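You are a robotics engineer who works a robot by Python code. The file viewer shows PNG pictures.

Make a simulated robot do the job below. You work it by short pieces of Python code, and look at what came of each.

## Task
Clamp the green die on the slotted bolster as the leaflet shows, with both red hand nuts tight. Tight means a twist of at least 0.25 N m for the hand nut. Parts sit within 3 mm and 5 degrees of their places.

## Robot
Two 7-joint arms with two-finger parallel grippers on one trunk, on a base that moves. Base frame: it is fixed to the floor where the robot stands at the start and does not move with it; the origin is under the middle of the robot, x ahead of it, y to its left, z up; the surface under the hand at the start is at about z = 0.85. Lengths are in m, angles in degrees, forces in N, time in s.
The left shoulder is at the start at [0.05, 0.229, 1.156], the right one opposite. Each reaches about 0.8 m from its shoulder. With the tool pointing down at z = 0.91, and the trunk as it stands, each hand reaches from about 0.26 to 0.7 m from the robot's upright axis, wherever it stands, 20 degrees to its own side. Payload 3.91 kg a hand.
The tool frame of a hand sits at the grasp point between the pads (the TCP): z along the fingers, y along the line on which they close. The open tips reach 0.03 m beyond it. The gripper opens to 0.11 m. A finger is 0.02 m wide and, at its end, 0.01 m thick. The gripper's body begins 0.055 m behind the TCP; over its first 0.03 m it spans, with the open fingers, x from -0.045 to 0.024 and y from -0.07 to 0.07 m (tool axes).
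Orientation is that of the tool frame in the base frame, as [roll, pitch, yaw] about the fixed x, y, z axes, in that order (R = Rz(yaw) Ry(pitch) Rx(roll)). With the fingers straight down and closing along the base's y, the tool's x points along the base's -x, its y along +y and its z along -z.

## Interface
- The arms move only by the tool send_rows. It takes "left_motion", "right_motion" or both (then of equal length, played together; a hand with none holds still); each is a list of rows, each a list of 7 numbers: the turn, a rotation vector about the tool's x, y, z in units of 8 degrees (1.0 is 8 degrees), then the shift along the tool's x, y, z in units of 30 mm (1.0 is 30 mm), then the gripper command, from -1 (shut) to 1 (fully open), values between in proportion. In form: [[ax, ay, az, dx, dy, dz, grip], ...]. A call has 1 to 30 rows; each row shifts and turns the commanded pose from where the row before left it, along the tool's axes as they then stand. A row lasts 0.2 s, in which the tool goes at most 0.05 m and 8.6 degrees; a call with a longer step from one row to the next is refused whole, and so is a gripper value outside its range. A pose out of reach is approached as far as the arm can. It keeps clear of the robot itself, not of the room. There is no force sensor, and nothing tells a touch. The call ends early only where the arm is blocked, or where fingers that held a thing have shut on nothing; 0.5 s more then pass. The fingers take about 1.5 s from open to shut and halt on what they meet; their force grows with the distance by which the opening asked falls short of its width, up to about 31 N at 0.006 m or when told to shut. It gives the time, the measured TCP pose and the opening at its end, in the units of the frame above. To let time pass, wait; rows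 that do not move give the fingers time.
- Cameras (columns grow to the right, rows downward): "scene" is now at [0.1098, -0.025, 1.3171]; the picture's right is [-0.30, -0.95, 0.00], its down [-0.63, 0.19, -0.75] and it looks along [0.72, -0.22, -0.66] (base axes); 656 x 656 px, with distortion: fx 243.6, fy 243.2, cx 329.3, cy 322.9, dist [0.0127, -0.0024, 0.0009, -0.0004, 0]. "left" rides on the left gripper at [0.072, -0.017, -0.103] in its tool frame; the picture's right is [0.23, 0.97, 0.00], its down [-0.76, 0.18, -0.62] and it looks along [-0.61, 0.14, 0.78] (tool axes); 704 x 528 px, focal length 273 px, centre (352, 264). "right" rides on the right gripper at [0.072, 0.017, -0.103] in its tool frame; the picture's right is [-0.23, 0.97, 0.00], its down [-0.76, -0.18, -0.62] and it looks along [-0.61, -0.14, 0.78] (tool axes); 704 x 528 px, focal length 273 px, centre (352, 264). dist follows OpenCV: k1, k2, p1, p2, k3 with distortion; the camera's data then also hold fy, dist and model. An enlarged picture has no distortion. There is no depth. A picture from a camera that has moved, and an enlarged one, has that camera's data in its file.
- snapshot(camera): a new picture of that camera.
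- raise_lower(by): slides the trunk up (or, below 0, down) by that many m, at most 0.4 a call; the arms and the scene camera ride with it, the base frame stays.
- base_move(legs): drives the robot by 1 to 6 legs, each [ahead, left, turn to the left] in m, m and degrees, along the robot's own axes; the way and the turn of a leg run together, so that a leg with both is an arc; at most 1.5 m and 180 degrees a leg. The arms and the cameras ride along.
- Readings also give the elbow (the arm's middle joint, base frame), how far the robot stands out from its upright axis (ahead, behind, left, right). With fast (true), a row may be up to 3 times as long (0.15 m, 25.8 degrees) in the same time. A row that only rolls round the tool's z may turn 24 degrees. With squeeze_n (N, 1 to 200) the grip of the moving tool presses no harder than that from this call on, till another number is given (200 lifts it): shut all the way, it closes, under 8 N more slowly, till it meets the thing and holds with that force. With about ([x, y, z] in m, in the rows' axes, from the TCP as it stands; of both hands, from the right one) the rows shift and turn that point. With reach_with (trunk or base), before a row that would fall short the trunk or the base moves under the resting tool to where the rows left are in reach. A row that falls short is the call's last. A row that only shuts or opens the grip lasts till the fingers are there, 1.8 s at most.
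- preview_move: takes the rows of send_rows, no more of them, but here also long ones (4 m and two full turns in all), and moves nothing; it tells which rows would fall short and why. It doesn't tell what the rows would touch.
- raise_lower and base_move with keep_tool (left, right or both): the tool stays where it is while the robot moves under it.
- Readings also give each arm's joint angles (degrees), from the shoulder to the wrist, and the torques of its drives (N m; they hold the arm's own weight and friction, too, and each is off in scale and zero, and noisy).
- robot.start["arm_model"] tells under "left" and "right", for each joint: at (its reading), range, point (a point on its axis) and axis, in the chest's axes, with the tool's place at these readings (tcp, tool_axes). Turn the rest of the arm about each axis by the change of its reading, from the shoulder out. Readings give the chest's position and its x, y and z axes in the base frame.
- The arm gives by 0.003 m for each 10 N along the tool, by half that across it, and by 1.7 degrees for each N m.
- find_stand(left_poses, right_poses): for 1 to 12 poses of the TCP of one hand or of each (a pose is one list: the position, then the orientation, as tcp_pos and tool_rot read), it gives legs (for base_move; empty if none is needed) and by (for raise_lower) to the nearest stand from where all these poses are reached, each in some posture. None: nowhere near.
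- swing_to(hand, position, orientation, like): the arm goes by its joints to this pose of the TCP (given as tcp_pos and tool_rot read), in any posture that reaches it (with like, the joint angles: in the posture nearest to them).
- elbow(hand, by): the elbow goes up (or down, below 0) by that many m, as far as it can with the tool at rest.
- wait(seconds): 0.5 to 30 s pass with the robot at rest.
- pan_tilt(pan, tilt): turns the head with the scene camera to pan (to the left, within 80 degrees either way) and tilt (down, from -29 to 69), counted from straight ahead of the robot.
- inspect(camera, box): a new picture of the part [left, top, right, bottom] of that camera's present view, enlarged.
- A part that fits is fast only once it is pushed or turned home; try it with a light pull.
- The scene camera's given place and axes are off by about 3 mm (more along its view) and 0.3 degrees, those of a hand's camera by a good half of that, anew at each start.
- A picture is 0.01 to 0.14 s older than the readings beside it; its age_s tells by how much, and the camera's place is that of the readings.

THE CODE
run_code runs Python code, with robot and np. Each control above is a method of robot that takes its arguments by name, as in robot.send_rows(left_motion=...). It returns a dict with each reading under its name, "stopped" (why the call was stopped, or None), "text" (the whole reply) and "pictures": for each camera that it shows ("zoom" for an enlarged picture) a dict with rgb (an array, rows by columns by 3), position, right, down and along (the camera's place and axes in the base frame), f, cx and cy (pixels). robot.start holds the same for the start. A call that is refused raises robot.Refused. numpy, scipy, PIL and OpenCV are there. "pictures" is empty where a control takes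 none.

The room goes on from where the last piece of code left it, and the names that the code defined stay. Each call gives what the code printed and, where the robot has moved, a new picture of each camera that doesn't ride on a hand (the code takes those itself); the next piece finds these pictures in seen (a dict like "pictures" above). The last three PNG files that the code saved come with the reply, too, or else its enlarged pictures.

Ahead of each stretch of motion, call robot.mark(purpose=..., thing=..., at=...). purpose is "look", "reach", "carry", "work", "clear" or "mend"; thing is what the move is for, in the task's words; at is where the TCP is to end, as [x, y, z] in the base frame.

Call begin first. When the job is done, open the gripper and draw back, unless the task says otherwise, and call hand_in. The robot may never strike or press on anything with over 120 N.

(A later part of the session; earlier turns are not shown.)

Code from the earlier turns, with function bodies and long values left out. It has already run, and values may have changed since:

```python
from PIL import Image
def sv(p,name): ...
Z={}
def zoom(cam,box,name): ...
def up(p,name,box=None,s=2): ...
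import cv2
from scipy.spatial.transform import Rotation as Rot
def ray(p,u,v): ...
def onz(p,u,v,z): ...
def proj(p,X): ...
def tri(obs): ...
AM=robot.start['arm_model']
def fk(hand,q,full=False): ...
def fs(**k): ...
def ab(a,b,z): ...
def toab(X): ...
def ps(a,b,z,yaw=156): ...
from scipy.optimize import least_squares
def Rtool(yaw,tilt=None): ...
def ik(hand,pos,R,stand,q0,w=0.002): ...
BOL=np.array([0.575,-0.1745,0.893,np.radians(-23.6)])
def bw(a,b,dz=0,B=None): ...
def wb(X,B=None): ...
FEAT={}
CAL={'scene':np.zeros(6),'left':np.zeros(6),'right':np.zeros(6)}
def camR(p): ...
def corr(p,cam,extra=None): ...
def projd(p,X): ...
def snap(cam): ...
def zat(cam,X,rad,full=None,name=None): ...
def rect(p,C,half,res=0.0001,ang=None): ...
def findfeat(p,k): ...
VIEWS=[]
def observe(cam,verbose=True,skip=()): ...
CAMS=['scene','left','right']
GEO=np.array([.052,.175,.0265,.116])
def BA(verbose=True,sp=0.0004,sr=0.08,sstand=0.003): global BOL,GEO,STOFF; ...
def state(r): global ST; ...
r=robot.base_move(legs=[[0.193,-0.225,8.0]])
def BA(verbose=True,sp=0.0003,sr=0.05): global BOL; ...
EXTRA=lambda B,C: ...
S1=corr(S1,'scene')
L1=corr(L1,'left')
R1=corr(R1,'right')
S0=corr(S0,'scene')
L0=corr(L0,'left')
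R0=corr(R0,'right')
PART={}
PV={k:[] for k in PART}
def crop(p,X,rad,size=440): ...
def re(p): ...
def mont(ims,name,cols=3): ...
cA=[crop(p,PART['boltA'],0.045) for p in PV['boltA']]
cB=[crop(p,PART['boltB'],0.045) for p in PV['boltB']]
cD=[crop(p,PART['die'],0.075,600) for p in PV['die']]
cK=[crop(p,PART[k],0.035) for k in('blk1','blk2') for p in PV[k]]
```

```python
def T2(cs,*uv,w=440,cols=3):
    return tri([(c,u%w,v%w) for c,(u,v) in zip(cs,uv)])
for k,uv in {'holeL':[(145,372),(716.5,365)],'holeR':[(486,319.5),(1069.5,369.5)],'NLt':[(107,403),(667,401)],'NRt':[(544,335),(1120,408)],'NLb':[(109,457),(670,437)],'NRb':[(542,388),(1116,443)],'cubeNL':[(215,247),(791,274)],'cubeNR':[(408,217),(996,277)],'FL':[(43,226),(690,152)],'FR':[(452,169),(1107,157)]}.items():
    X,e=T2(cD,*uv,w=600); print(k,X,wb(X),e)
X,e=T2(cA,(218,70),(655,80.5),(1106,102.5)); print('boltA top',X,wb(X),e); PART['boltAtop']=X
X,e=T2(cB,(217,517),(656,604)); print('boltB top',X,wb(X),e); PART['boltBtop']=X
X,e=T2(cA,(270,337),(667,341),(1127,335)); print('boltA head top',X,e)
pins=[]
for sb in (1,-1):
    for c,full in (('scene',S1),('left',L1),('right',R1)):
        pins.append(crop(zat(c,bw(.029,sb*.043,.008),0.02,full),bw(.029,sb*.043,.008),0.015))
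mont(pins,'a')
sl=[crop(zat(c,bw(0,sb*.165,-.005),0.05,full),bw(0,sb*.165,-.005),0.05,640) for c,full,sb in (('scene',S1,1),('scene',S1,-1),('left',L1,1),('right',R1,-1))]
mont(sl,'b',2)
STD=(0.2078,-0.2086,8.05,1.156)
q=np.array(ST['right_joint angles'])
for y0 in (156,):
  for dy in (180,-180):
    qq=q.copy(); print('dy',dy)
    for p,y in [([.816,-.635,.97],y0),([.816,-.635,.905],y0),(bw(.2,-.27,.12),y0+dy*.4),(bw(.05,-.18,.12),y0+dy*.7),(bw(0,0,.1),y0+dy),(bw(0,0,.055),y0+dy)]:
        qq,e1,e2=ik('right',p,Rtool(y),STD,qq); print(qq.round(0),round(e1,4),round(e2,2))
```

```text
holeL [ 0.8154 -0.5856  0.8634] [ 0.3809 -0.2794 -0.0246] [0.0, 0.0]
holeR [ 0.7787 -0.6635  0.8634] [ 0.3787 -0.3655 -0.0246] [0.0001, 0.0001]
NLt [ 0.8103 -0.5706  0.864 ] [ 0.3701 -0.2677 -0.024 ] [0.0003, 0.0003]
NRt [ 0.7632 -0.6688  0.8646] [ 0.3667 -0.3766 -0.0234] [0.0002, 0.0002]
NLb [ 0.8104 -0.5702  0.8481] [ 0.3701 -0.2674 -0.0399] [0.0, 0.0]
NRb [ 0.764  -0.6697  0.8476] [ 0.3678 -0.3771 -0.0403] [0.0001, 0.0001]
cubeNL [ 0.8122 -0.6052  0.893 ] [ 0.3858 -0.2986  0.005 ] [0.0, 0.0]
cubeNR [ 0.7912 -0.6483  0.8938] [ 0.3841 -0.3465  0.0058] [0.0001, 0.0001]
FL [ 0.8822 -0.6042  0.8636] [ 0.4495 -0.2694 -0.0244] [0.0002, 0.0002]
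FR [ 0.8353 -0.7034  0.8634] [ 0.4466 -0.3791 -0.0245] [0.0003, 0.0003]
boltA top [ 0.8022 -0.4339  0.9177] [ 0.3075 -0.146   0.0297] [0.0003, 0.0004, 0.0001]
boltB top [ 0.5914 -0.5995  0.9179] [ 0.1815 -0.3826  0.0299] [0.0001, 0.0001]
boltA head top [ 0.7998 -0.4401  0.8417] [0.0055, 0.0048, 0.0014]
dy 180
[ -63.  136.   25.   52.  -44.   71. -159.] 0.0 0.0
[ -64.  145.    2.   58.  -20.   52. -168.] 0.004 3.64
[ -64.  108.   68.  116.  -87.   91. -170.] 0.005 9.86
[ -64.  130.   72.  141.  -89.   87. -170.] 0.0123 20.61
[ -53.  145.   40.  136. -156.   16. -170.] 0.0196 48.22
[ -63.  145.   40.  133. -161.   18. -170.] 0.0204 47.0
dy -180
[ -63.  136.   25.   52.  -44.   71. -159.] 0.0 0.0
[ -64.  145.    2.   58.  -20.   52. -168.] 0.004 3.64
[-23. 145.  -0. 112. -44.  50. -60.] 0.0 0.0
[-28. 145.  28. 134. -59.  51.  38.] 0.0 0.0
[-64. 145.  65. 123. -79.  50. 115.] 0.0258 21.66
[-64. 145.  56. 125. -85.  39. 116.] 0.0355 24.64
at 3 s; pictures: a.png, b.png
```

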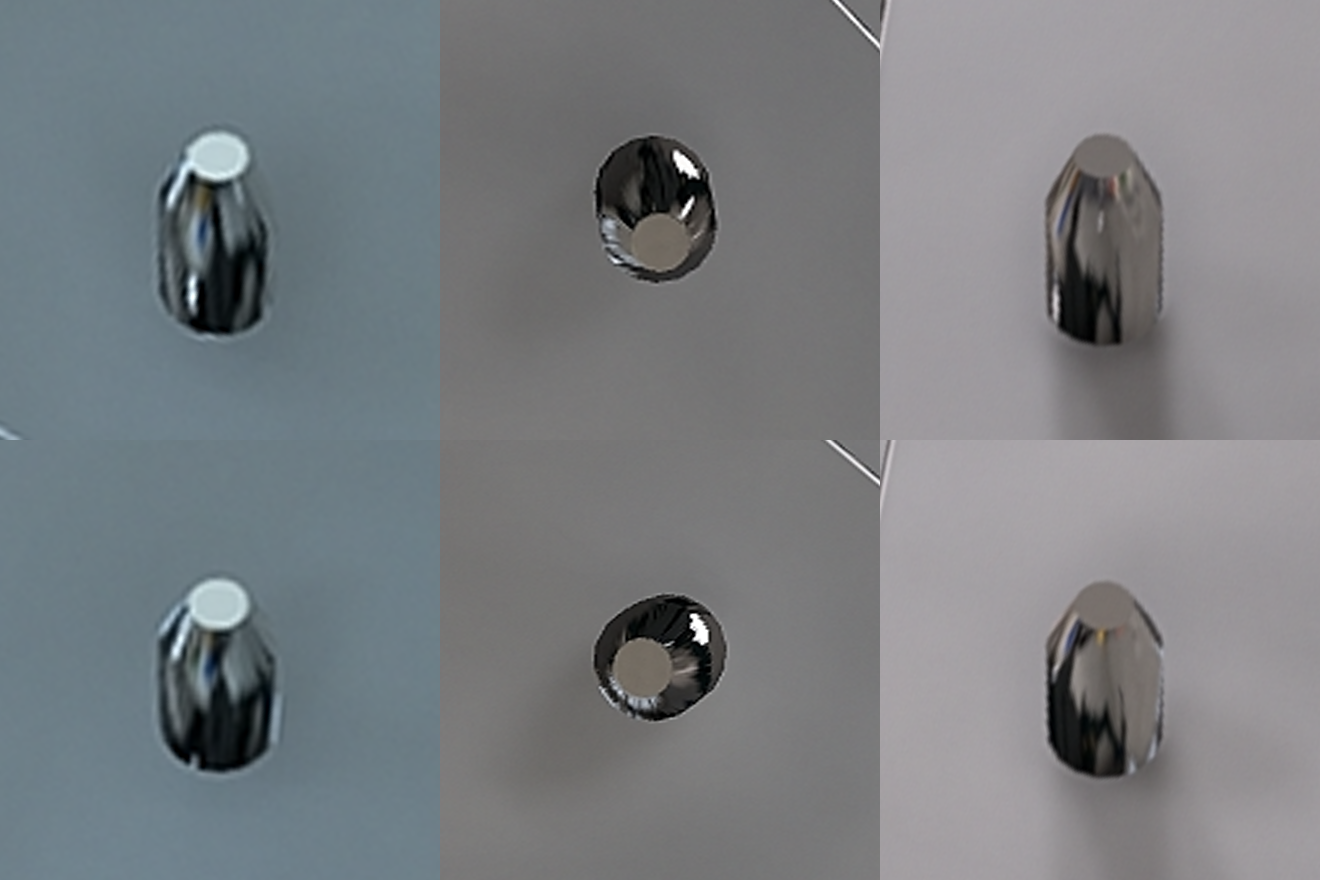

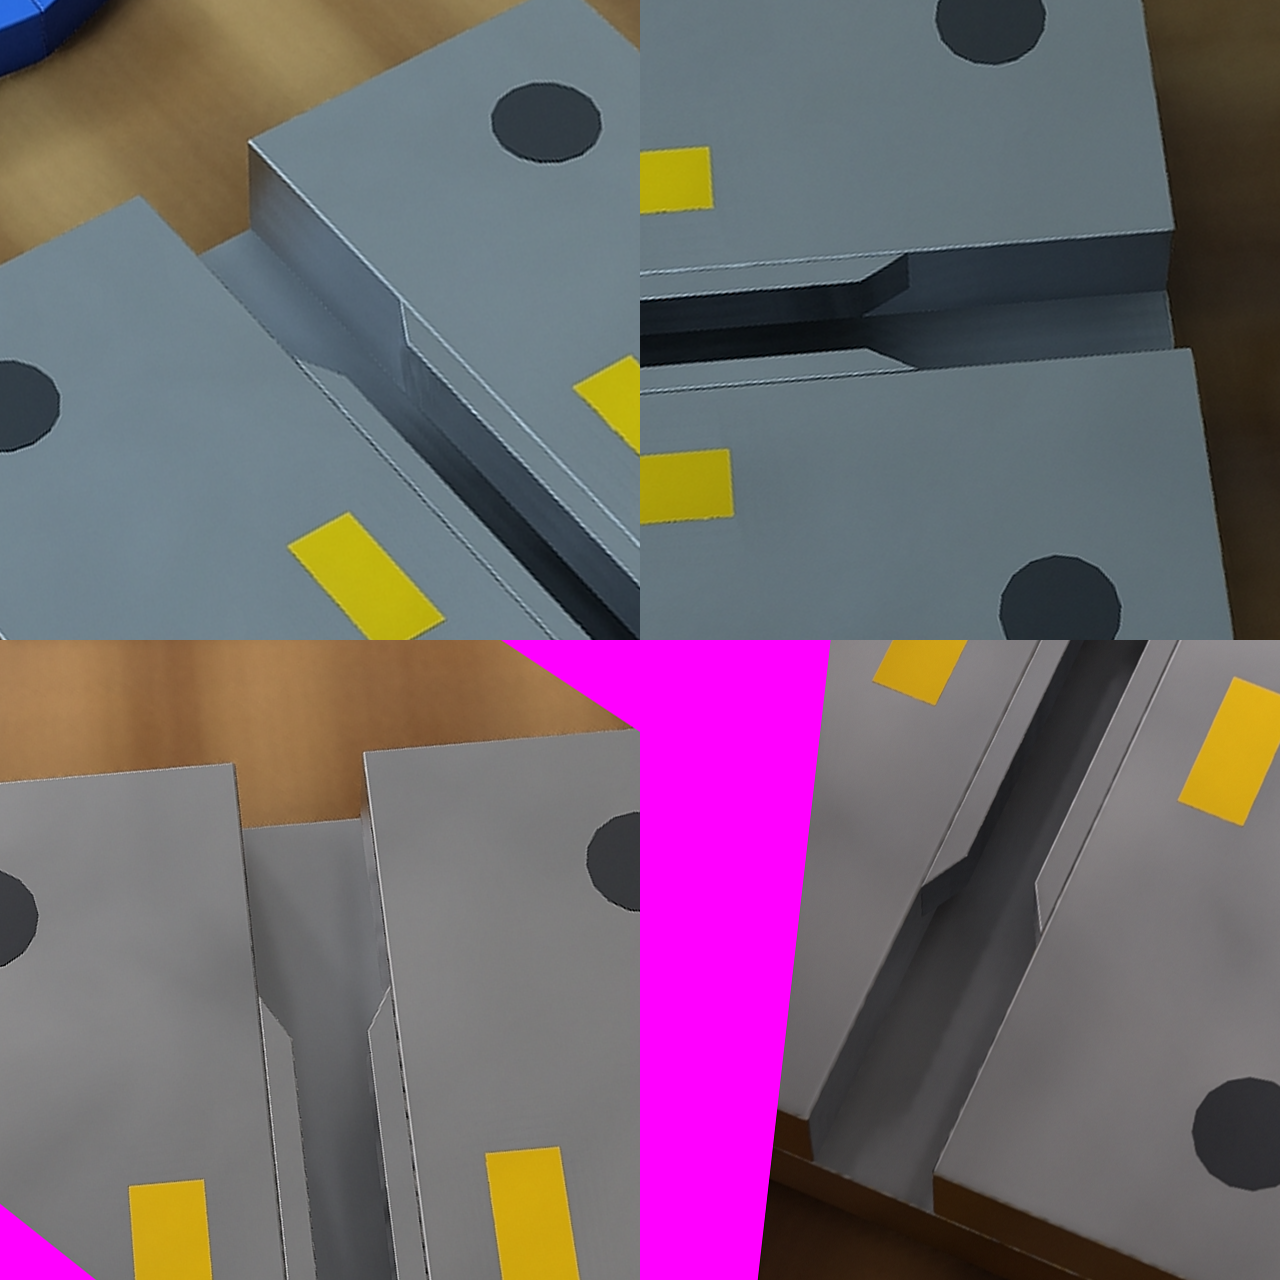

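```python
for cs,uv in ((pins[:3],[(218.5,157),(660,242),(1103.5,156)]),(pins[3:],[(218.5,604),(642,667),(1103,605)])):
    X,e=T2(cs,*uv); print('pin',wb(X),e)
print('mouth',[wb(onz(sl[2],u,v-640,BOL[2])) for u,v in [(234,764),(364,751),(259,997),(390,987),(292,1038),(369,1031)]])
print('floor', [wb(tri([(sl[0],250,229),(sl[2],360,818-640)])[0])], wb(tri([(sl[1],1167-640,291),(sl[3],813-640,1160-640)])[0]), 'lip',wb(tri([(sl[1],909-640,286),(sl[3],921-640,918-640)])[0]))
def world(hand,q,stand=None):
    x,y,h,z=stand or STD; Rc=Rot.from_euler('z',h,degrees=True).as_matrix(); p,R,pp=fk(hand,q,True)
    return Rc@p+[x,y,z],Rc@R,pp@Rc.T+[x,y,z]
def ikall(hand,pos,yaw,stand=None,n=40):
    rg=np.array(AM[hand]['range']); rs=np.random.RandomState(0); out=[]
    for i in range(n):
        q,e1,e2=ik(hand,pos,Rtool(yaw),stand or STD,rs.uniform(rg[:,0],rg[:,1]))
        if e1<0.001 and e2<0.3: out.append(q)
    return sorted(out,key=lambda q:q[0])
q0=np.array(ST['right_joint angles'])
dieC=bw(0.4085,-0.3232,0.0)
for yaw in (155,65):
    for q in ikall('right',dieC+[-0.02,0.01,0.12],yaw,n=24):
        path=np.array([wb(world('right',q0+(q-q0)*t)[0]) for t in np.linspace(0,1,21)])
        print(yaw,q.round(0),'elb',wb(world('right',q)[2][3]).round(2),'tcp min',path.min(0).round(2),'max',path.max(0).round(2))
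```

```text
pin [0.0292 0.043  0.0146] [0.0003, 0.0002, 0.0001]
pin [ 0.0292 -0.0431  0.0148] [0.0003, 0.0002, 0.0001]
mouth [array([-0.0105,  0.199 ,  0.    ]), array([0.0105, 0.1994, 0.    ]), array([-0.0102,  0.157 ,  0.    ]), array([0.01  , 0.1567, 0.    ]), array([-0.0058,  0.1495,  0.    ]), array([0.006 , 0.1496, 0.    ])]
floor [array([ 0.0101,  0.1992, -0.0207])] [-0.0039 -0.2012  0.0009] lip [-0.0036 -0.1614  0.0088]
155 [-58. 131.  34.  58. 124. -77.  28.] elb [ 0.12 -0.44  0.37] tcp min [ 0.14 -0.32  0.12] max [ 0.5  -0.11  0.44]
155 [ -52.  143.    6.   58.  -29.   68. -162.] elb [ 0.11 -0.4   0.41] tcp min [ 0.14 -0.32  0.12] max [ 0.39 -0.28  0.31]
155 [  68.   49.  -34.   58.   55. -113.   28.] elb [ 0.13 -0.43  0.2 ] tcp min [ 0.14 -0.51  0.12] max [ 0.51 -0.24  0.52]
155 [  68.   49.  -34.   58.   55. -113.   28.] elb [ 0.13 -0.43  0.2 ] tcp min [ 0.14 -0.51  0.12] max [ 0.51 -0.24  0.52]
155 [  68.   49.  -34.   58. -125.  113. -152.] elb [ 0.13 -0.43  0.2 ] tcp min [ 0.14 -0.45  0.12] max [ 0.39 -0.3   0.31]
155 [  68.   49.  -34.   58. -125.  113. -152.] elb [ 0.13 -0.43  0.2 ] tcp min [ 0.14 -0.45  0.12] max [ 0.39 -0.3   0.31]
155 [  68.   49.  -35.   58.   56. -113.   28.] elb [ 0.13 -0.43  0.21] tcp min [ 0.14 -0.51  0.12] max [ 0.51 -0.24  0.52]
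155 [  69.   50.  -36.   58.   56. -112.   28.] elb [ 0.13 -0.44  0.21] tcp min [ 0.14 -0.51  0.12] max [ 0.51 -0.24  0.52]
155 [  76.    7.   53.   58.  -55. -113.  -20.] elb [ 0.12 -0.24  0.2 ] tcp min [ 0.14 -0.76  0.11] max [ 0.42 -0.26  0.64]
155 [ 76.   7.  53.  58. 125. 113. 160.] elb [ 0.12 -0.24  0.2 ] tcp min [ 0.01 -0.69  0.11] max [ 0.39 -0.3   0.5 ]
155 [ 76.   7.  53.  58. 125. 113. 160.] elb [ 0.12 -0.24  0.2 ] tcp min [ 0.01 -0.69  0.11] max [ 0.39 -0.3   0.5 ]
155 [  76.   54.  -55.   58. -110.  106. -148.] elb [ 0.13 -0.45  0.23] tcp min [ 0.14 -0.44  0.11] max [ 0.39 -0.3   0.31]
155 [  80.   56.  -62.   58. -105.  103. -148.] elb [ 0.13 -0.46  0.25] tcp min [ 0.14 -0.44  0.11] max [ 0.39 -0.3   0.31]
155 [  88.   57.  -77.   58.  -97.   99. -147.] elb [ 0.12 -0.46  0.27] tcp min [ 0.14 -0.43  0.1 ] max [ 0.39 -0.3   0.31]
155 [ 89.   1.  79.  58. -83. -99. -26.] elb [ 0.11 -0.21  0.27] tcp min [ 0.14 -0.84  0.1 ] max [ 0.41 -0.27  0.67]
155 [ 99.   1.  97.  58.  79.  89. 155.] elb [ 0.11 -0.21  0.31] tcp min [-0.06 -0.74  0.09] max [ 0.39 -0.29  0.54]
155 [114.   7. 126.  58.  48.  74. 162.] elb [ 0.11 -0.24  0.38] tcp min [-0.12 -0.77  0.05] max [ 0.39 -0.29  0.57]
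155 [118.  10. 135.  58.  37.  70. 167.] elb [ 0.1  -0.26  0.4 ] tcp min [-0.14 -0.78  0.04] max [ 0.39 -0.29  0.57]
155 [118.  11. 136.  58.  36.  70. 167.] elb [ 0.1  -0.26  0.4 ] tcp min [-0.15 -0.78  0.03] max [ 0.39 -0.29  0.58]
65 [-56. 133.  29.  58. 129. -75. 117.] elb [ 0.11 -0.43  0.37] tcp min [ 0.14 -0.33  0.12] max [ 0.5  -0.11  0.43]
65 [-52. 142.   9.  58. -32.  69. -71.] elb [ 0.11 -0.4   0.4 ] tcp min [ 0.14 -0.32  0.12] max [ 0.39 -0.28  0.31]
65 [  68.   49.  -34.   58.   55. -113.  118.] elb [ 0.13 -0.43  0.2 ] tcp min [ 0.14 -0.51  0.12] max [ 0.51 -0.24  0.52]
65 [  68.   49.  -34.   58. -125.  113.  -62.] elb [ 0.13 -0.43  0.2 ] tcp min [ 0.14 -0.45  0.12] max [ 0.39 -0.3   0.31]
65 [  68.   49.  -34.   58. -125.  113.  -62.] elb [ 0.13 -0.43  0.2 ] tcp min [ 0.14 -0.45  0.12] max [ 0.39 -0.3   0.31]
65 [  76.    7.   53.   58.  125.  113. -110.] elb [ 0.12 -0.24  0.2 ] tcp min [ 0.01 -0.69  0.11] max [ 0.39 -0.3   0.5 ]
65 [  76.   54.  -55.   58. -110.  106.  -58.] elb [ 0.13 -0.45  0.23] tcp min [ 0.14 -0.44  0.11] max [ 0.39 -0.3   0.31]
65 [  78.   55.  -57.   58.   72. -105.  122.] elb [ 0.13 -0.45  0.24] tcp min [ 0.14 -0.48  0.12] max [ 0.52 -0.25  0.49]
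65 [  79.    5.   60.   58.  -63. -109.   68.] elb [ 0.12 -0.22  0.22] tcp min [ 0.14 -0.78  0.11] max [ 0.42 -0.26  0.65]
65 [  79.   55.  -60.   58. -106.  104.  -58.] elb [ 0.13 -0.46  0.24] tcp min [ 0.14 -0.44  0.11] max [ 0.39 -0.3   0.31]
65 [  79.   56.  -61.   58. -106.  104.  -58.] elb [ 0.13 -0.46  0.24] tcp min [ 0.14 -0.44  0.11] max [ 0.39 -0.3   0.31]
65 [  80.    4.   61.   58.  116.  109. -113.] elb [ 0.12 -0.22  0.22] tcp min [-0.   -0.7   0.11] max [ 0.39 -0.29  0.5 ]
65 [  85.    2.   71.   58.  105.  103. -115.] elb [ 0.11 -0.21  0.25] tcp min [-0.01 -0.71  0.11] max [ 0.39 -0.29  0.51]
65 [ 90.   1.  80.  58. -84. -98.  64.] elb [ 0.11 -0.21  0.27] tcp min [ 0.14 -0.84  0.1 ] max [ 0.4  -0.27  0.67]
65 [  91.    1.   83.   58.   92.   96. -116.] elb [ 0.11 -0.2   0.28] tcp min [-0.03 -0.72  0.1 ] max [ 0.39 -0.29  0.52]
65 [ 99.  58. -97.  58.  94. -93. 124.] elb [ 0.12 -0.47  0.29] tcp min [ 0.14 -0.42  0.11] max [ 0.52 -0.26  0.44]
65 [122.  15. 145.  58.  24.  67. -98.] elb [ 0.11 -0.29  0.41] tcp min [-0.17 -0.79  0.02] max [ 0.39 -0.29  0.58]
at 3 s; pictures: none, as the robot has not moved
```

```python
def Rr(rot): return Rot.from_euler('xyz',rot,degrees=True).as_matrix()
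def yawof(R): return np.degrees(np.arctan2(R[1,0],R[0,0]))
def wrap(a): return (a+180)%360-180
CMD={}
def sync(h,r=None):
    r=r or ST; CMD[h]=dict(p=np.array(r[h+'_tcp_pos'],float),R=Rr(r[h+'_tool_rot']),g=CMD[h]['g'] if h in CMD else 1.0)
sync('left');sync('right')
def G(w): return float(np.clip(w/0.055-1,-1,1))
def curve(P,rad):
    P=[np.array(p,float) for p in P]; out=[P[0]]; idx=[0]
    for i in range(1,len(P)-1):
        a,b=P[i-1]-P[i],P[i+1]-P[i]; la,lb=np.linalg.norm(a),np.linalg.norm(b); r=rad[i-1] if hasattr(rad,'__len__') else rad
        p0=P[i]+a/max(la,1e-9)*min(r,la*.5); p2=P[i]+b/max(lb,1e-9)*min(r,lb*.5)
        for j,t in enumerate(np.linspace(0,1,21)):
            out.append((1-t)**2*p0+2*t*(1-t)*P[i]+t*t*p2)
            if j==10: idx.append(len(out)-1)
    out.append(P[-1]); idx.append(len(out)-1); out=np.array(out)
    s=np.r_[0,np.cumsum(np.linalg.norm(np.diff(out,axis=0),axis=1)+1e-9)]
    return out,s/s[-1],s[idx]/s[-1],s[-1]
def plan(h,P,dyaw=0,yspan=(0,1),grip=None,gspan=(0,.7),v=0.04,w=16,rad=0.05,n=None,Rend=None,nmin=2):
    """P: waypoints; dyaw: turn about base z (deg), spread over the fraction yspan of the way"""
    c=CMD[h]; pts_,s,_,L=curve([c['p']]+list(P),rad); y0=yawof(c['R'])
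    tilt0=Rot.from_matrix(Rtool(y0).T@c['R']).as_rotvec(); tilt1=np.zeros(3) if Rend is None else np.array(Rend)
    def sample(n):
        k=np.arange(n); ramp=min(3,max(1,n//3)); sp=np.minimum(np.minimum((k+.7)/ramp,(n-k-.5)/ramp),1); u=np.cumsum(sp)/sp.sum()
        X=np.c_[[np.interp(u,s,pts_[:,i]) for i in range(3)]].T
        Y=y0+dyaw*np.clip((u-yspan[0])/(yspan[1]-yspan[0]),0,1)
        return u,X,Y
    if n is None:
        for n in range(nmin,200):
            u,X,Y=sample(n)
            if np.linalg.norm(np.diff(np.r_[[c['p']],X],axis=0),axis=1).max()<=v and np.abs(np.diff(np.r_[y0,Y])).max()<=w: break
    u,X,Y=sample(n); g1=c['g'] if grip is None else grip
    Gs=c['g']+(g1-c['g'])*np.clip((u-gspan[0])/(gspan[1]-gspan[0]),0,1)
    dY=np.abs(np.diff(np.r_[y0,Y])); wt=(dY<7.5).astype(float)+1e-12; wt=np.cumsum(wt)/wt.sum()
    rows=[];p,R=c['p'].copy(),c['R'].copy()
    for i in range(n):
        Rn=Rtool(Y[i])@Rot.from_rotvec(tilt0+(tilt1-tilt0)*wt[i]).as_matrix(); rv=Rot.from_matrix(R.T@Rn).as_rotvec()
        if dY[i]>=7.5: rv[:2]=0
        rows.append([*map(float,np.degrees(rv)/8),*map(float,R.T@(X[i]-p)/0.03),float(Gs[i])]); p=X[i]; R=R@Rot.from_rotvec(rv).as_matrix()
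    return rows
def brief(r,hs):
    global ST; ST=r
    if r['stopped']: print('STOPPED',r['stopped'])
    for h in hs:
        print('t%.1f'%r['time'],h,'wb',(wb(r[h+'_tcp_pos'])*1000).round(1),'err',((np.array(r[h+'_tcp_pos'])-CMD[h]['p'])*1000).round(1),'rot',r[h+'_tool_rot'],'cyaw %.1f'%yawof(CMD[h]['R']),'gap',r[h+'_finger_gap'],'q',np.round(r[h+'_joint angles']).astype(int).tolist(),'tq',r[h+'_joint torques'],'cz',r['chest position'][2])
LOG=[]
def send(quiet=False,**k):
    rows={h:k.pop(h) for h in ('left','right') if h in k}; n=len(next(iter(rows.values())))
    for i in range(0,n,30):
        r=robot.send_rows(**{h+'_motion':rows[h][i:i+30] for h in rows},**k)
        for h in rows:
            c=CMD[h]
            for row in rows[h][i:i+30]:
                c['p']=c['p']+c['R']@np.array(row[3:6])*0.03; c['R']=c['R']@Rot.from_rotvec(np.radians(np.array(row[:3])*8)).as_matrix(); c['g']=row[6]
        LOG.append({a:b for a,b in r.items() if a!='pictures'})
        if r['stopped']: break
    brief(r,[] if quiet else rows)
    if r['stopped']: raise RuntimeError(r['text'][:400])
    return r
def prev(**k):
    print(robot.preview_move(**{h+'_motion':k[h] for h in k})['text'])
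def dyto(h,yaw): return wrap(yaw-yawof(CMD[h]['R']))
UP=np.array([0,0,1.])
tgt=bw(0.40,-0.323,0.11)
robot.mark(purpose='reach',thing='green die',at=tgt.tolist())
r=robot.swing_to(hand='right',position=tgt.tolist(),orientation=[180,0,154.8],like=[102,56,-102,55,-82,91,-146]); state(r)
CMD['right'].update(p=tgt.copy(),R=Rtool(154.8)); brief(r,['right','left'])
R2=snap('right'); sv(R2,'a.png')
```

```text
t 7.1 stopped None
left [0.6214, -0.1672, 1.1511] [180.0, 0.0, -172.0] gap 0.1099 q [112.3, 10.3, -84.1, 84.5, -68.7, 101.4, -102.5] tq [10.78, 2.44, 5.97, -1.94, -0.18, -0.41, 0.05] elb [0.5028, 0.1029, 1.2741]
right [0.8161, -0.6325, 0.9984] [-179.8, 0.0, 154.8] gap 0.1103 q [99.1, 54.6, -100.7, 52.2, -84.0, 90.7, -149.6] tq [14.91, -1.36, 5.08, -0.35, 0.08, 0.05, -0.06] elb [0.5192, -0.6399, 1.1854]
chest [0.2079, -0.2094, 1.1553] [0.2065, -0.2042, 8.3]
t7.1 right wb [ 400.5 -322.   110.4] err [0.8 0.7 0.4] rot [-179.8, 0.0, 154.8] cyaw 154.8 gap 0.1103 q [99, 55, -101, 52, -84, 91, -150] tq [14.91, -1.36, 5.08, -0.35, 0.08, 0.05, -0.06] cz 1.1553
t7.1 left wb [ 34.4  25.  263.1] err [0.  0.2 0.2] rot [180.0, 0.0, -172.0] cyaw -172.0 gap 0.1099 q [112, 10, -84, 84, -69, 101, -102] tq [10.78, 2.44, 5.97, -1.94, -0.18, -0.41, 0.05] cz 1.1553
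at 7 s; pictures: scene, a.png
```

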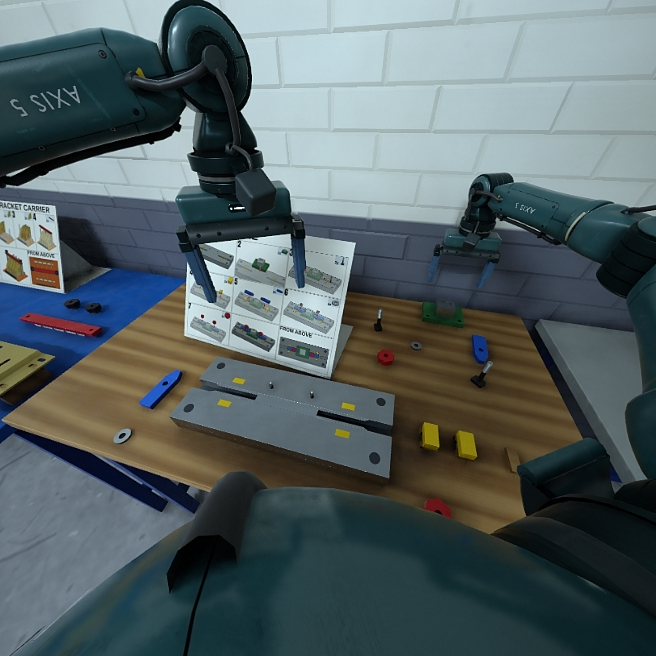

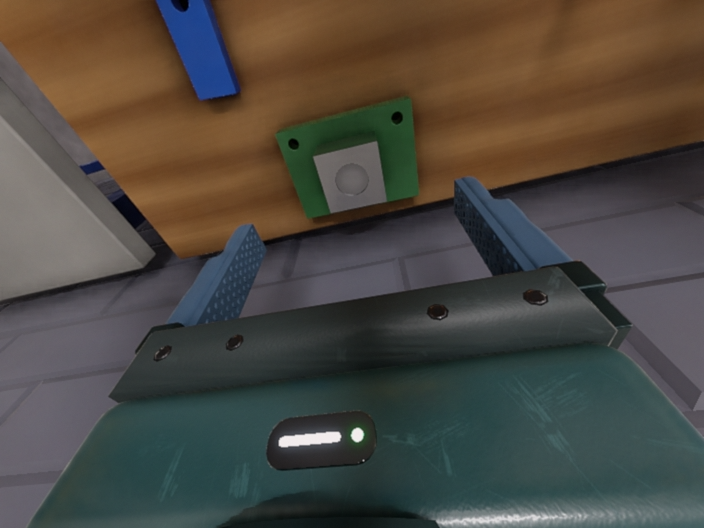

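```python
def circ(p,C,r0,rng=0.0015,sign=0,ch=None,show=None,arc=None,res=0.00005,it=2):
    """fit a circle edge in the level plane through C"""
    C=np.array(C,float)
    for _ in range(it):
        im,f=rect(p,C,r0+rng+0.002,res); g=cv2.GaussianBlur(im.astype('f4'),(0,0),1.5); n=im.shape[0]//2
        an=np.radians(np.arange(0,360,3)); rs=np.arange((r0-rng)/res,(r0+rng)/res,0.5)
        J=(n+np.cos(an)[:,None]*rs).astype('f4'); I=(n+np.sin(an)[:,None]*rs).astype('f4')
        pr=cv2.remap(g,J,I,cv2.INTER_LINEAR); d=np.gradient(pr,axis=1)
        e=np.linalg.norm(d,axis=2) if sign==0 else sign*(d@np.array(ch if ch is not None else [1,1,1.]))
        k=e.argmax(1); st=e.max(1); pts_=np.c_[np.cos(an),np.sin(an)]*rs[k][:,None]
        keep=st>0.25*np.median(st)
        if arc is not None: keep&=np.abs(wrap(np.degrees(an)-arc[0]))<arc[1]
        pts_=pts_[keep]; rs_=np.random.RandomState(1); best=None
        for t in range(300):
            q=pts_[rs_.choice(len(pts_),3,replace=False)]
            try: s=np.linalg.solve(np.c_[2*q,np.ones(3)],(q**2).sum(1))
            except Exception: continue
            rr=np.sqrt(max(s[2]+s[0]**2+s[1]**2,0))
            if abs(rr*res-r0)>0.12*r0+0.0001: continue
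            inl=np.abs(np.linalg.norm(pts_-s[:2],axis=1)-rr)*res<0.00012
            if best is None or inl.sum()>best.sum(): best=inl
        q=pts_[best]; s=np.linalg.lstsq(np.c_[2*q,np.ones(len(q))],(q**2).sum(1),rcond=None)[0]; rr=np.sqrt(s[2]+s[0]**2+s[1]**2)
        C=f(n+s[0],n+s[1]); rng=min(rng,0.0008)
    if show is not None:
        im=im.copy()
        for x,y in q: cv2.circle(im,(int(round(n+x)),int(round(n+y))),1,(255,0,0),-1)
        show.append(cv2.resize(im,(440,440)))
    return C,rr*res,int(best.sum())
sh=[];HO=[]
for X in ([0.8154,-0.5856,0.864],[0.7787,-0.6635,0.864]):
    p=zat('right',X,0.012,R2); C,rr,n=circ(p,X,0.0045,0.002,1,show=sh); HO.append((p,C)); print(wb(C),rr,n)
print(np.linalg.norm(HO[0][1]-HO[1][1])); d=HO[0][1]-HO[1][1]; print('die yaw',np.degrees(np.arctan2(d[1],d[0]))+90)
mont(sh,'a')
print('table far edge',wb(onz(R2,350,222,0.848)),wb(onz(R2,600,163,0.848)))
zoom('scene',[400,200,540,340],'b'); zoom('right',[250,180,480,350],'c')
```

```text
[ 0.3813 -0.2795 -0.024 ] 0.004620783359075362 94
[ 0.3791 -0.3655 -0.024 ] 0.004593822653435448 96
0.08597462050094277
die yaw 154.72179062150633
table far edge [ 0.4705 -0.3413 -0.04  ] [ 0.468  -0.1032 -0.04  ]
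at 7 s; pictures: a.png, b.png, c.png
```

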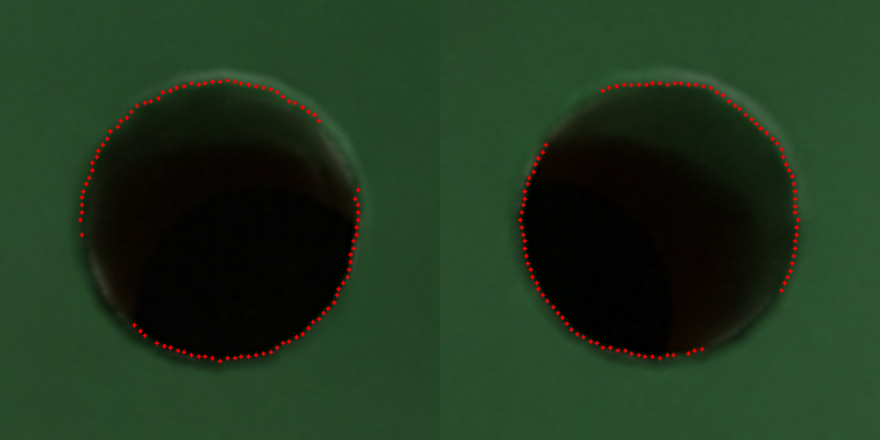

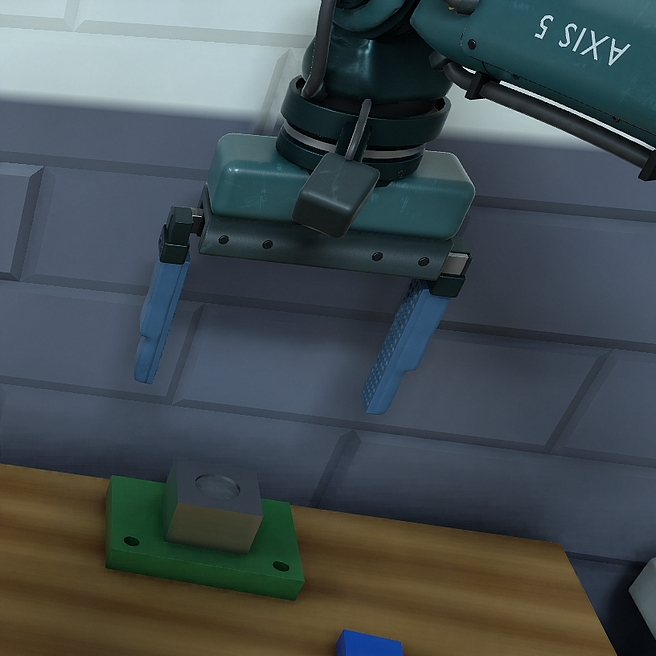

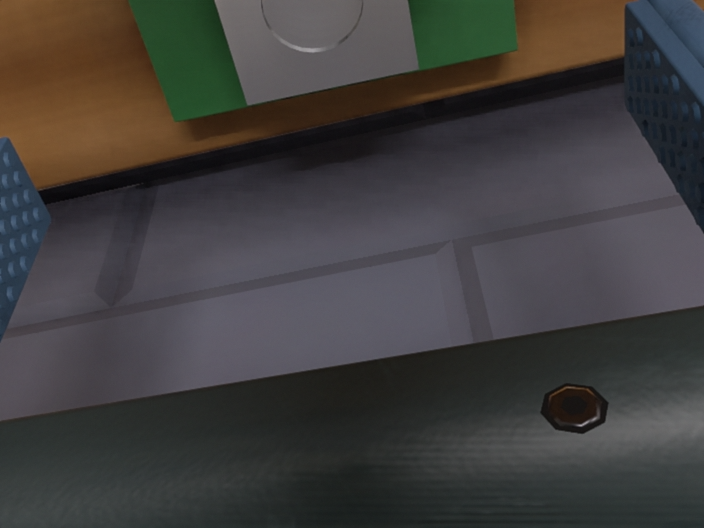

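```python
print('wall',wb(tri([(corr(Z['b'],'scene'),352,430),(corr(Z['c'],'right'),457,240)])[0]))
mid=(HO[0][1]+HO[1][1])/2; ya=np.radians(154.72-180); dieC=mid+0.029*np.array([np.cos(ya),np.sin(ya),0]); g=dieC.copy(); g[2]=0.899; print(wb(g))
rl=plan('left',[bw(-0.02,0.39,0.2)],dyaw=158,grip=G(0.06),v=0.04,w=18)
rr=plan('right',[g+UP*0.05,g],dyaw=dyto('right',154.72),grip=G(0.064),n=len(rl))
prev(left=rl,right=rr)
robot.mark(purpose='reach',thing='green die',at=g.tolist())
r=send(left=rl,right=rr)
R3=snap('right'); sv(R3,'a.png'); sv(snap('left'),'b.png')
```

```text
wall [ 0.3798 -0.3311  0.1045]
[ 0.4092 -0.3232  0.011 ]
every row is in reach
Traceback (most recent call last):
  File "code19", line 8, in <module>
    r=send(left=rl,right=rr)
  File "code17", line 52, in send
    r=robot.send_rows(**{h+'_motion':rows[h][i:i+30] for h in rows},**k)
Refused: row 2 steps farther than a row can; nothing moved
at 7 s; pictures: scene
```

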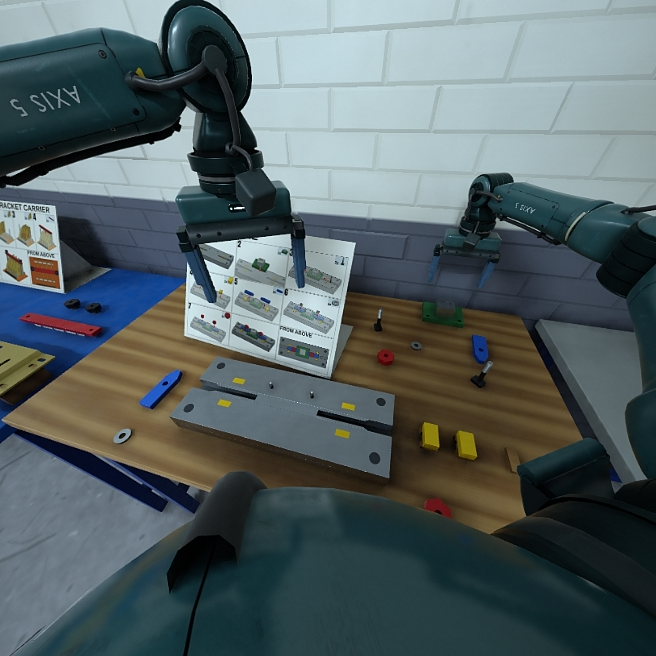

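```python
def plan(h,P,dyaw=0,yspan=(0,1),grip=None,gspan=(0,.7),v=0.045,w=8.4,rad=0.05,n=None,Rend=None,nmin=2,vend=None):
    """P: waypoints; dyaw: turn about base z (deg), spread over the fraction yspan of the way"""
    c=CMD[h]; pts_,s,_,L=curve([c['p']]+list(P),rad); y0=yawof(c['R'])
    tilt0=Rot.from_matrix(Rtool(y0).T@c['R']).as_rotvec(); tilt1=np.zeros(3) if Rend is None else np.array(Rend)
    U=np.linspace(0,1,2001); Um=(U[1:]+U[:-1])/2; yf=lambda u:y0+dyaw*np.clip((u-yspan[0])/(yspan[1]-yspan[0]),0,1)
    acc=0.016; ve=0.002 if vend is None else vend
    vv=np.minimum(v,np.minimum(np.sqrt(0.002**2+2*acc*Um*L),np.sqrt(ve**2+2*acc*0.7*(1-Um)*L)))
    dt=np.maximum(L/2000/vv,np.abs(np.diff(yf(U)))/w)+1e-9; T=np.r_[0,np.cumsum(dt)]
    n=max(n or 0,nmin,int(np.ceil(T[-1]))); u=np.interp(np.arange(1,n+1)/n*T[-1],T,U)
    X=np.array([np.interp(u,s,pts_[:,i]) for i in range(3)]).T; Y=yf(u); g1=c['g'] if grip is None else grip
    Gs=c['g']+(g1-c['g'])*np.clip((u-gspan[0])/(gspan[1]-gspan[0]),0,1)
    rows=[];p,R=c['p'].copy(),c['R'].copy()
    for i in range(n):
        Rn=Rtool(Y[i])@Rot.from_rotvec(tilt0+(tilt1-tilt0)*(i+1)/n).as_matrix(); rv=Rot.from_matrix(R.T@Rn).as_rotvec()
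        rows.append([*map(float,np.degrees(rv)/8),*map(float,R.T@(X[i]-p)/0.03),float(Gs[i])]); p=X[i]; R=Rn
    return rows
def grip(h,g,**k): return send(**{h:[[0,0,0,0,0,0,float(g)]]},**k)
rl=plan('left',[bw(-0.02,0.39,0.2)],dyaw=158,grip=G(0.06))
rr=plan('right',[g+UP*0.05,g],dyaw=dyto('right',154.72),grip=G(0.064),n=len(rl)); print(len(rl),len(rr))
r=send(left=rl,right=rr)
R3=snap('right'); sv(R3,'a.png'); sv(snap('left'),'b.png')
```

```text
21 21
t11.6 left wb [-20.7 392.4 199.7] err [ 0.3  2.5 -0.3] rot [180.0, 0.2, -13.8] cyaw -14.0 gap 0.0615 q [111, 41, -104, 65, -76, 96, 0] tq [12.05, -0.49, 5.49, -1.43, -0.29, -0.5, 0.09] cz 1.1565
t11.6 right wb [ 408.6 -322.8   12.1] err [-0.4  0.7  1.1] rot [-179.8, -0.2, 154.9] cyaw 154.7 gap 0.0655 q [87, 52, -100, 46, -83, 80, -153] tq [14.58, 0.29, 4.49, -0.63, 0.14, -0.06, -0.1] cz 1.1565
at 12 s; pictures: scene, a.png, b.png
```

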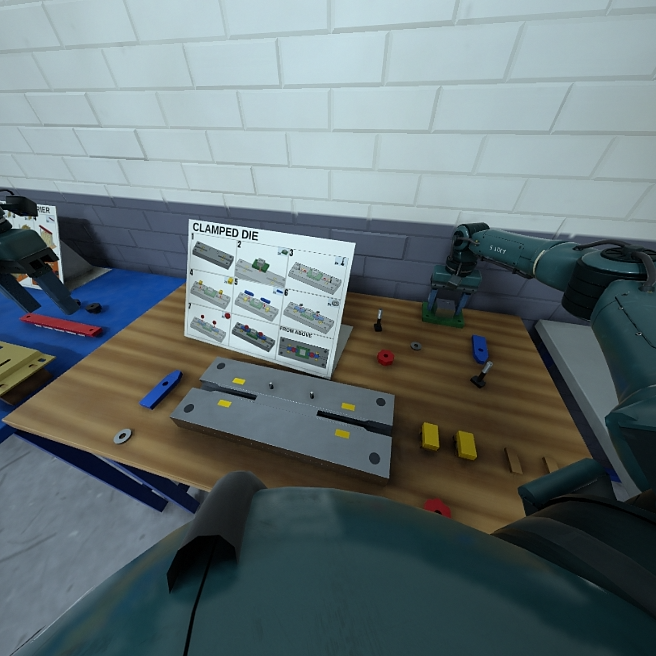

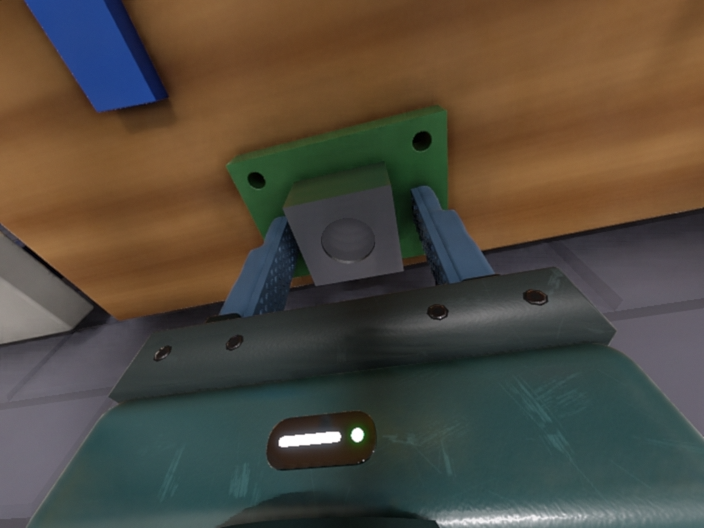

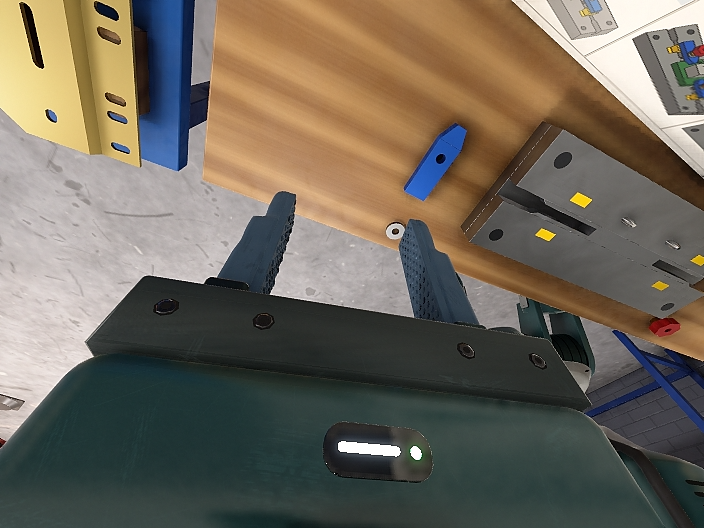

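```python
v=observe('left',False); print(list(v['obs'])); VIEWS.append(v); BA()
zoom('scene',[180,210,360,385],'a')
def holes(full,guess,show=None):
    out=[]
    for X in guess:
        p=zat('right',X,0.012,full); C,rr,n=circ(p,X,0.0046,0.002,1,show=show); out.append((p,C))
    o=full['position']; k=0.086/np.linalg.norm(out[0][1]-out[1][1]); print('scale',k)
    return [C for p,C in out],[o+(C-o)*k for p,C in out]
def tool(h,r=None): r=r or ST; return np.array(r[h+'_tcp_pos']),Rr(r[h+'_tool_rot'])
def intool(h,X): p,R=tool(h); return R.T@(np.array(X)-p)
R3=snap('right'); hs,hk=holes(R3,[HO[0][1],HO[1][1]]); print([wb(x) for x in hs],[intool('right',x) for x in hs])
print('cam in tool',intool('right',R3['raw']['position']), intool('left',snap('left')['raw']['position']))
r=grip('right',-1)
sh=[];R4=snap('right'); hs,hk=holes(R4,hs,sh); print([wb(x) for x in hs],[intool('right',x) for x in hs],[intool('right',x) for x in hk]); print('cam in tool',intool('right',R4['raw']['position']))
HT=[intool('right',x) for x in hs]
sv(R4,'b.png'); mont(sh,'c')
```

```text
[('mark', -1, -1), ('dot', -1, 1), ('mark', -1, 1), ('mark', 1, -1), ('dot', 1, 1), ('mark', 1, 1)]
BOL [ 0.5773 -0.1774  0.8889] -23.839 sd [0.37 0.23 1.51 1.11] rms mm 0.117
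scene [3.3  1.93 0.8 ] [-0.232 -0.099  0.119] sd [0.55 1.19 1.09]
left [-0.51 -1.24 -3.39] [ 0.065 -0.009  0.011] sd [0.32 0.96 1.21]
right [-0.8  -0.34 -2.29] [-0.032 -0.008  0.073] sd [0.39 1.05 1.31]
noise rms 0.15 0.056 last [ 0.06  0.04 -0.21]
scale 0.9946754315685781
[array([ 0.3805, -0.2777, -0.0249]), array([ 0.3782, -0.3642, -0.0249])] [array([0.0308, 0.0422, 0.0361]), array([ 0.0312, -0.0442,  0.0364])]
cam in tool [ 0.072   0.0177 -0.1023] [ 0.0706 -0.0156 -0.1025]
t12.6 right wb [ 411.2 -321.6   11. ] err [-0.2 -0.6  0.9] rot [-179.8, -0.3, 154.8] cyaw 154.7 gap 0.0477 q [87, 51, -100, 46, -83, 80, -153] tq [15.88, -0.89, 5.09, -0.17, 0.42, -0.69, -0.1] cz 1.1565
scale 0.9867070179987258
[array([ 0.3803, -0.2782, -0.0249]), array([ 0.3779, -0.3653, -0.0249])] [array([0.0317, 0.0428, 0.0359]), array([ 0.032 , -0.0444,  0.0362])] [array([0.0323, 0.0424, 0.034 ]), array([ 0.0326, -0.0436,  0.0343])]
cam in tool [ 0.0735  0.0169 -0.1033]
at 13 s; pictures: scene, a.png, b.png, c.png
```

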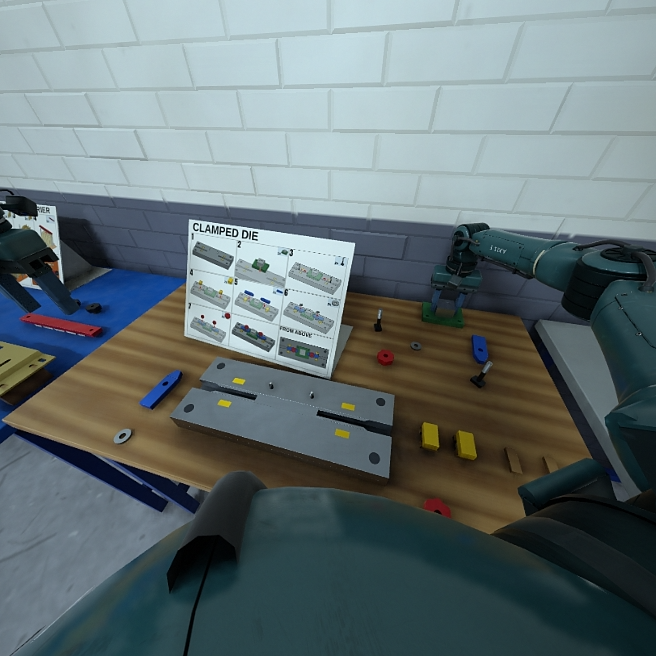

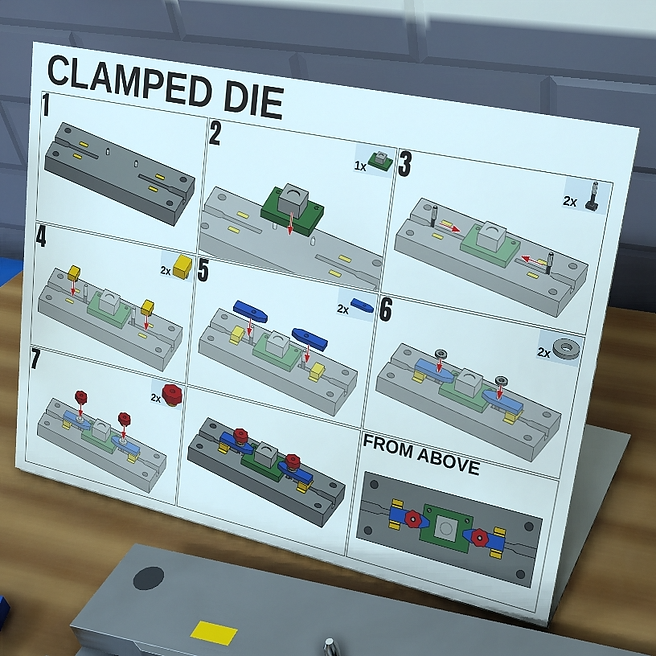

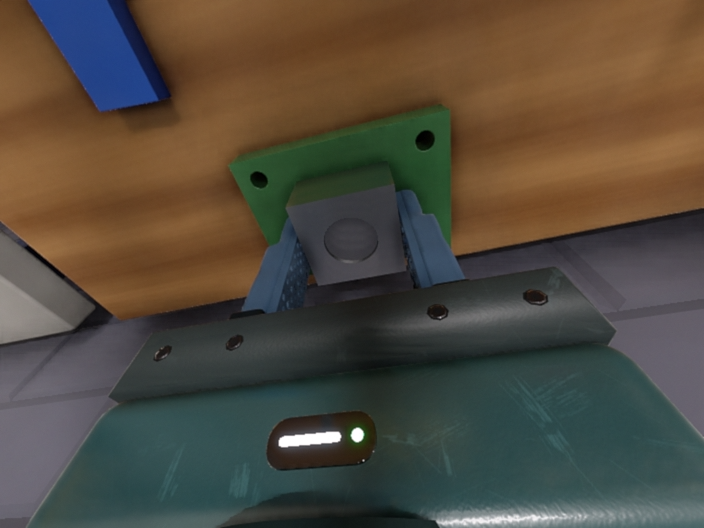

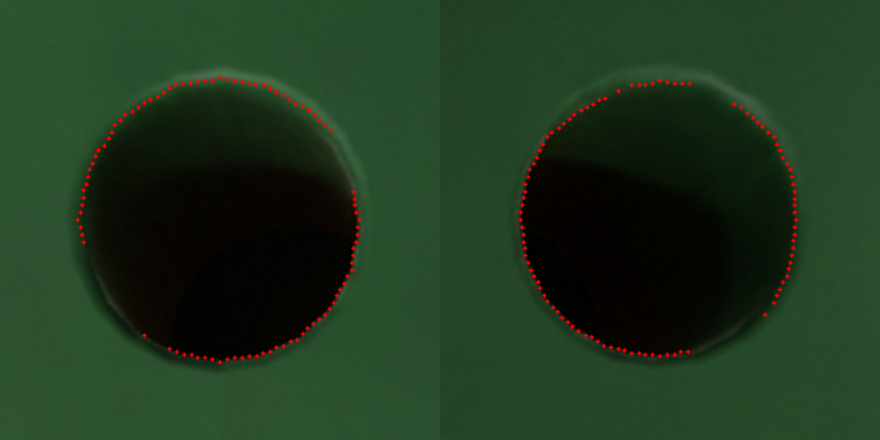

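```python
VIEWS[-1]['obs'].pop(('mark',1,-1)); BA(sp=0.0005)
t=bw(-0.002,0,0.082)
rr=plan('right',[bw(0.40,-0.322,0.115),bw(0.07,-0.21,0.115),t+UP*0.012,t],dyaw=np.degrees(BOL[3])-154.72,yspan=(0.13,0.95),rad=[0.05,0.12,0.01],v=0.04)
print(len(rr)); prev(right=rr[:30])
```

```text
BOL [ 0.5769 -0.1768  0.8895] -23.814 sd [0.47 0.33 1.53 1.35] rms mm 0.023
scene [2.9  1.84 0.07] [-0.231 -0.116  0.104] sd [0.71 1.23 1.17]
left [ 0.52 -2.03 -4.  ] [-0.115 -0.089 -0.041] sd [0.44 0.98 1.25]
right [-0.31 -0.28 -2.97] [-0.039  0.005  0.051] sd [0.53 1.1  1.39]
noise rms 0.22 0.036 last [ 0.2   0.03 -0.49]
27
every row is in reach
at 13 s; pictures: scene
```

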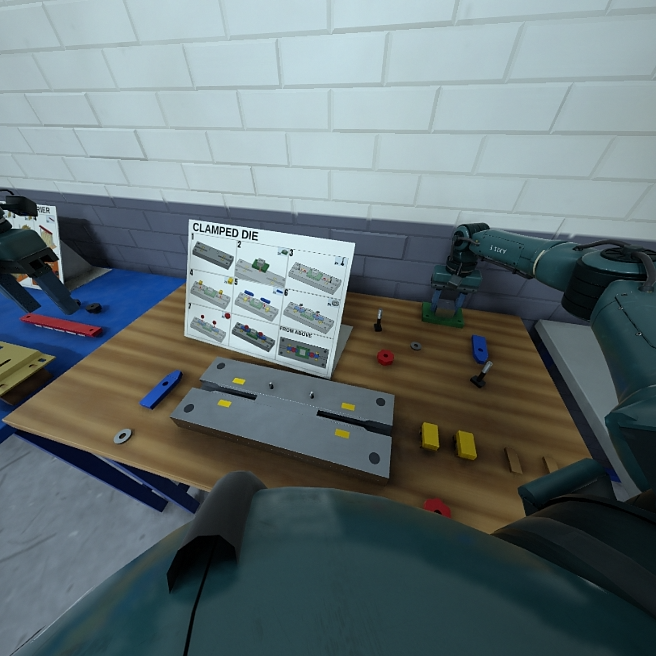

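```python
robot.mark(purpose='carry',thing='green die',at=bw(0,0,0.051).tolist())
def incam(full,X): return camR(full).T@(np.array(X)-full['position'])
def fromcam(full,x): return camR(full)@np.array(x)+full['position']
HC=[incam(R4,x) for x in hk]
r=send(right=rr[:3])
R5=snap('right'); hs,hk=holes(R5,[fromcam(R5,x) for x in HC]); HC2=[incam(R5,x) for x in hk]
d=max(np.linalg.norm(a-b) for a,b in zip(HC,HC2)); print('slip',d)
if d<0.002:
    r=send(right=rr[3:])
R6=snap('right'); sv(R6,'a.png'); zat('scene',bw(0,0,0.03),0.08,name='b'); zat('left',bw(0,0,0.03),0.06,name='c')
```

```text
t14.4 right wb [ 404.8 -320.2   82.3] err [ 3.2 -0.3 -0.4] rot [-179.7, -0.3, 154.8] cyaw 154.7 gap 0.0477 q [96, 55, -99, 53, -85, 88, -149] tq [22.92, -1.99, 8.65, -1.04, 0.16, 0.02, -0.14] cz 1.1565
scale 1.0025221177488042
slip 0.0003804141279983755
t19.6 right wb [-2.6  0.9 84.8] err [-0.2  1.1  2.8] rot [179.6, 0.4, -23.8] cyaw -23.8 gap 0.0477 q [102, 19, -101, 110, -81, 79, 121] tq [19.18, 1.39, 10.37, -1.29, 0.1, -0.07, -0.1] cz 1.156
at 20 s; pictures: scene, a.png, b.png, c.png
```

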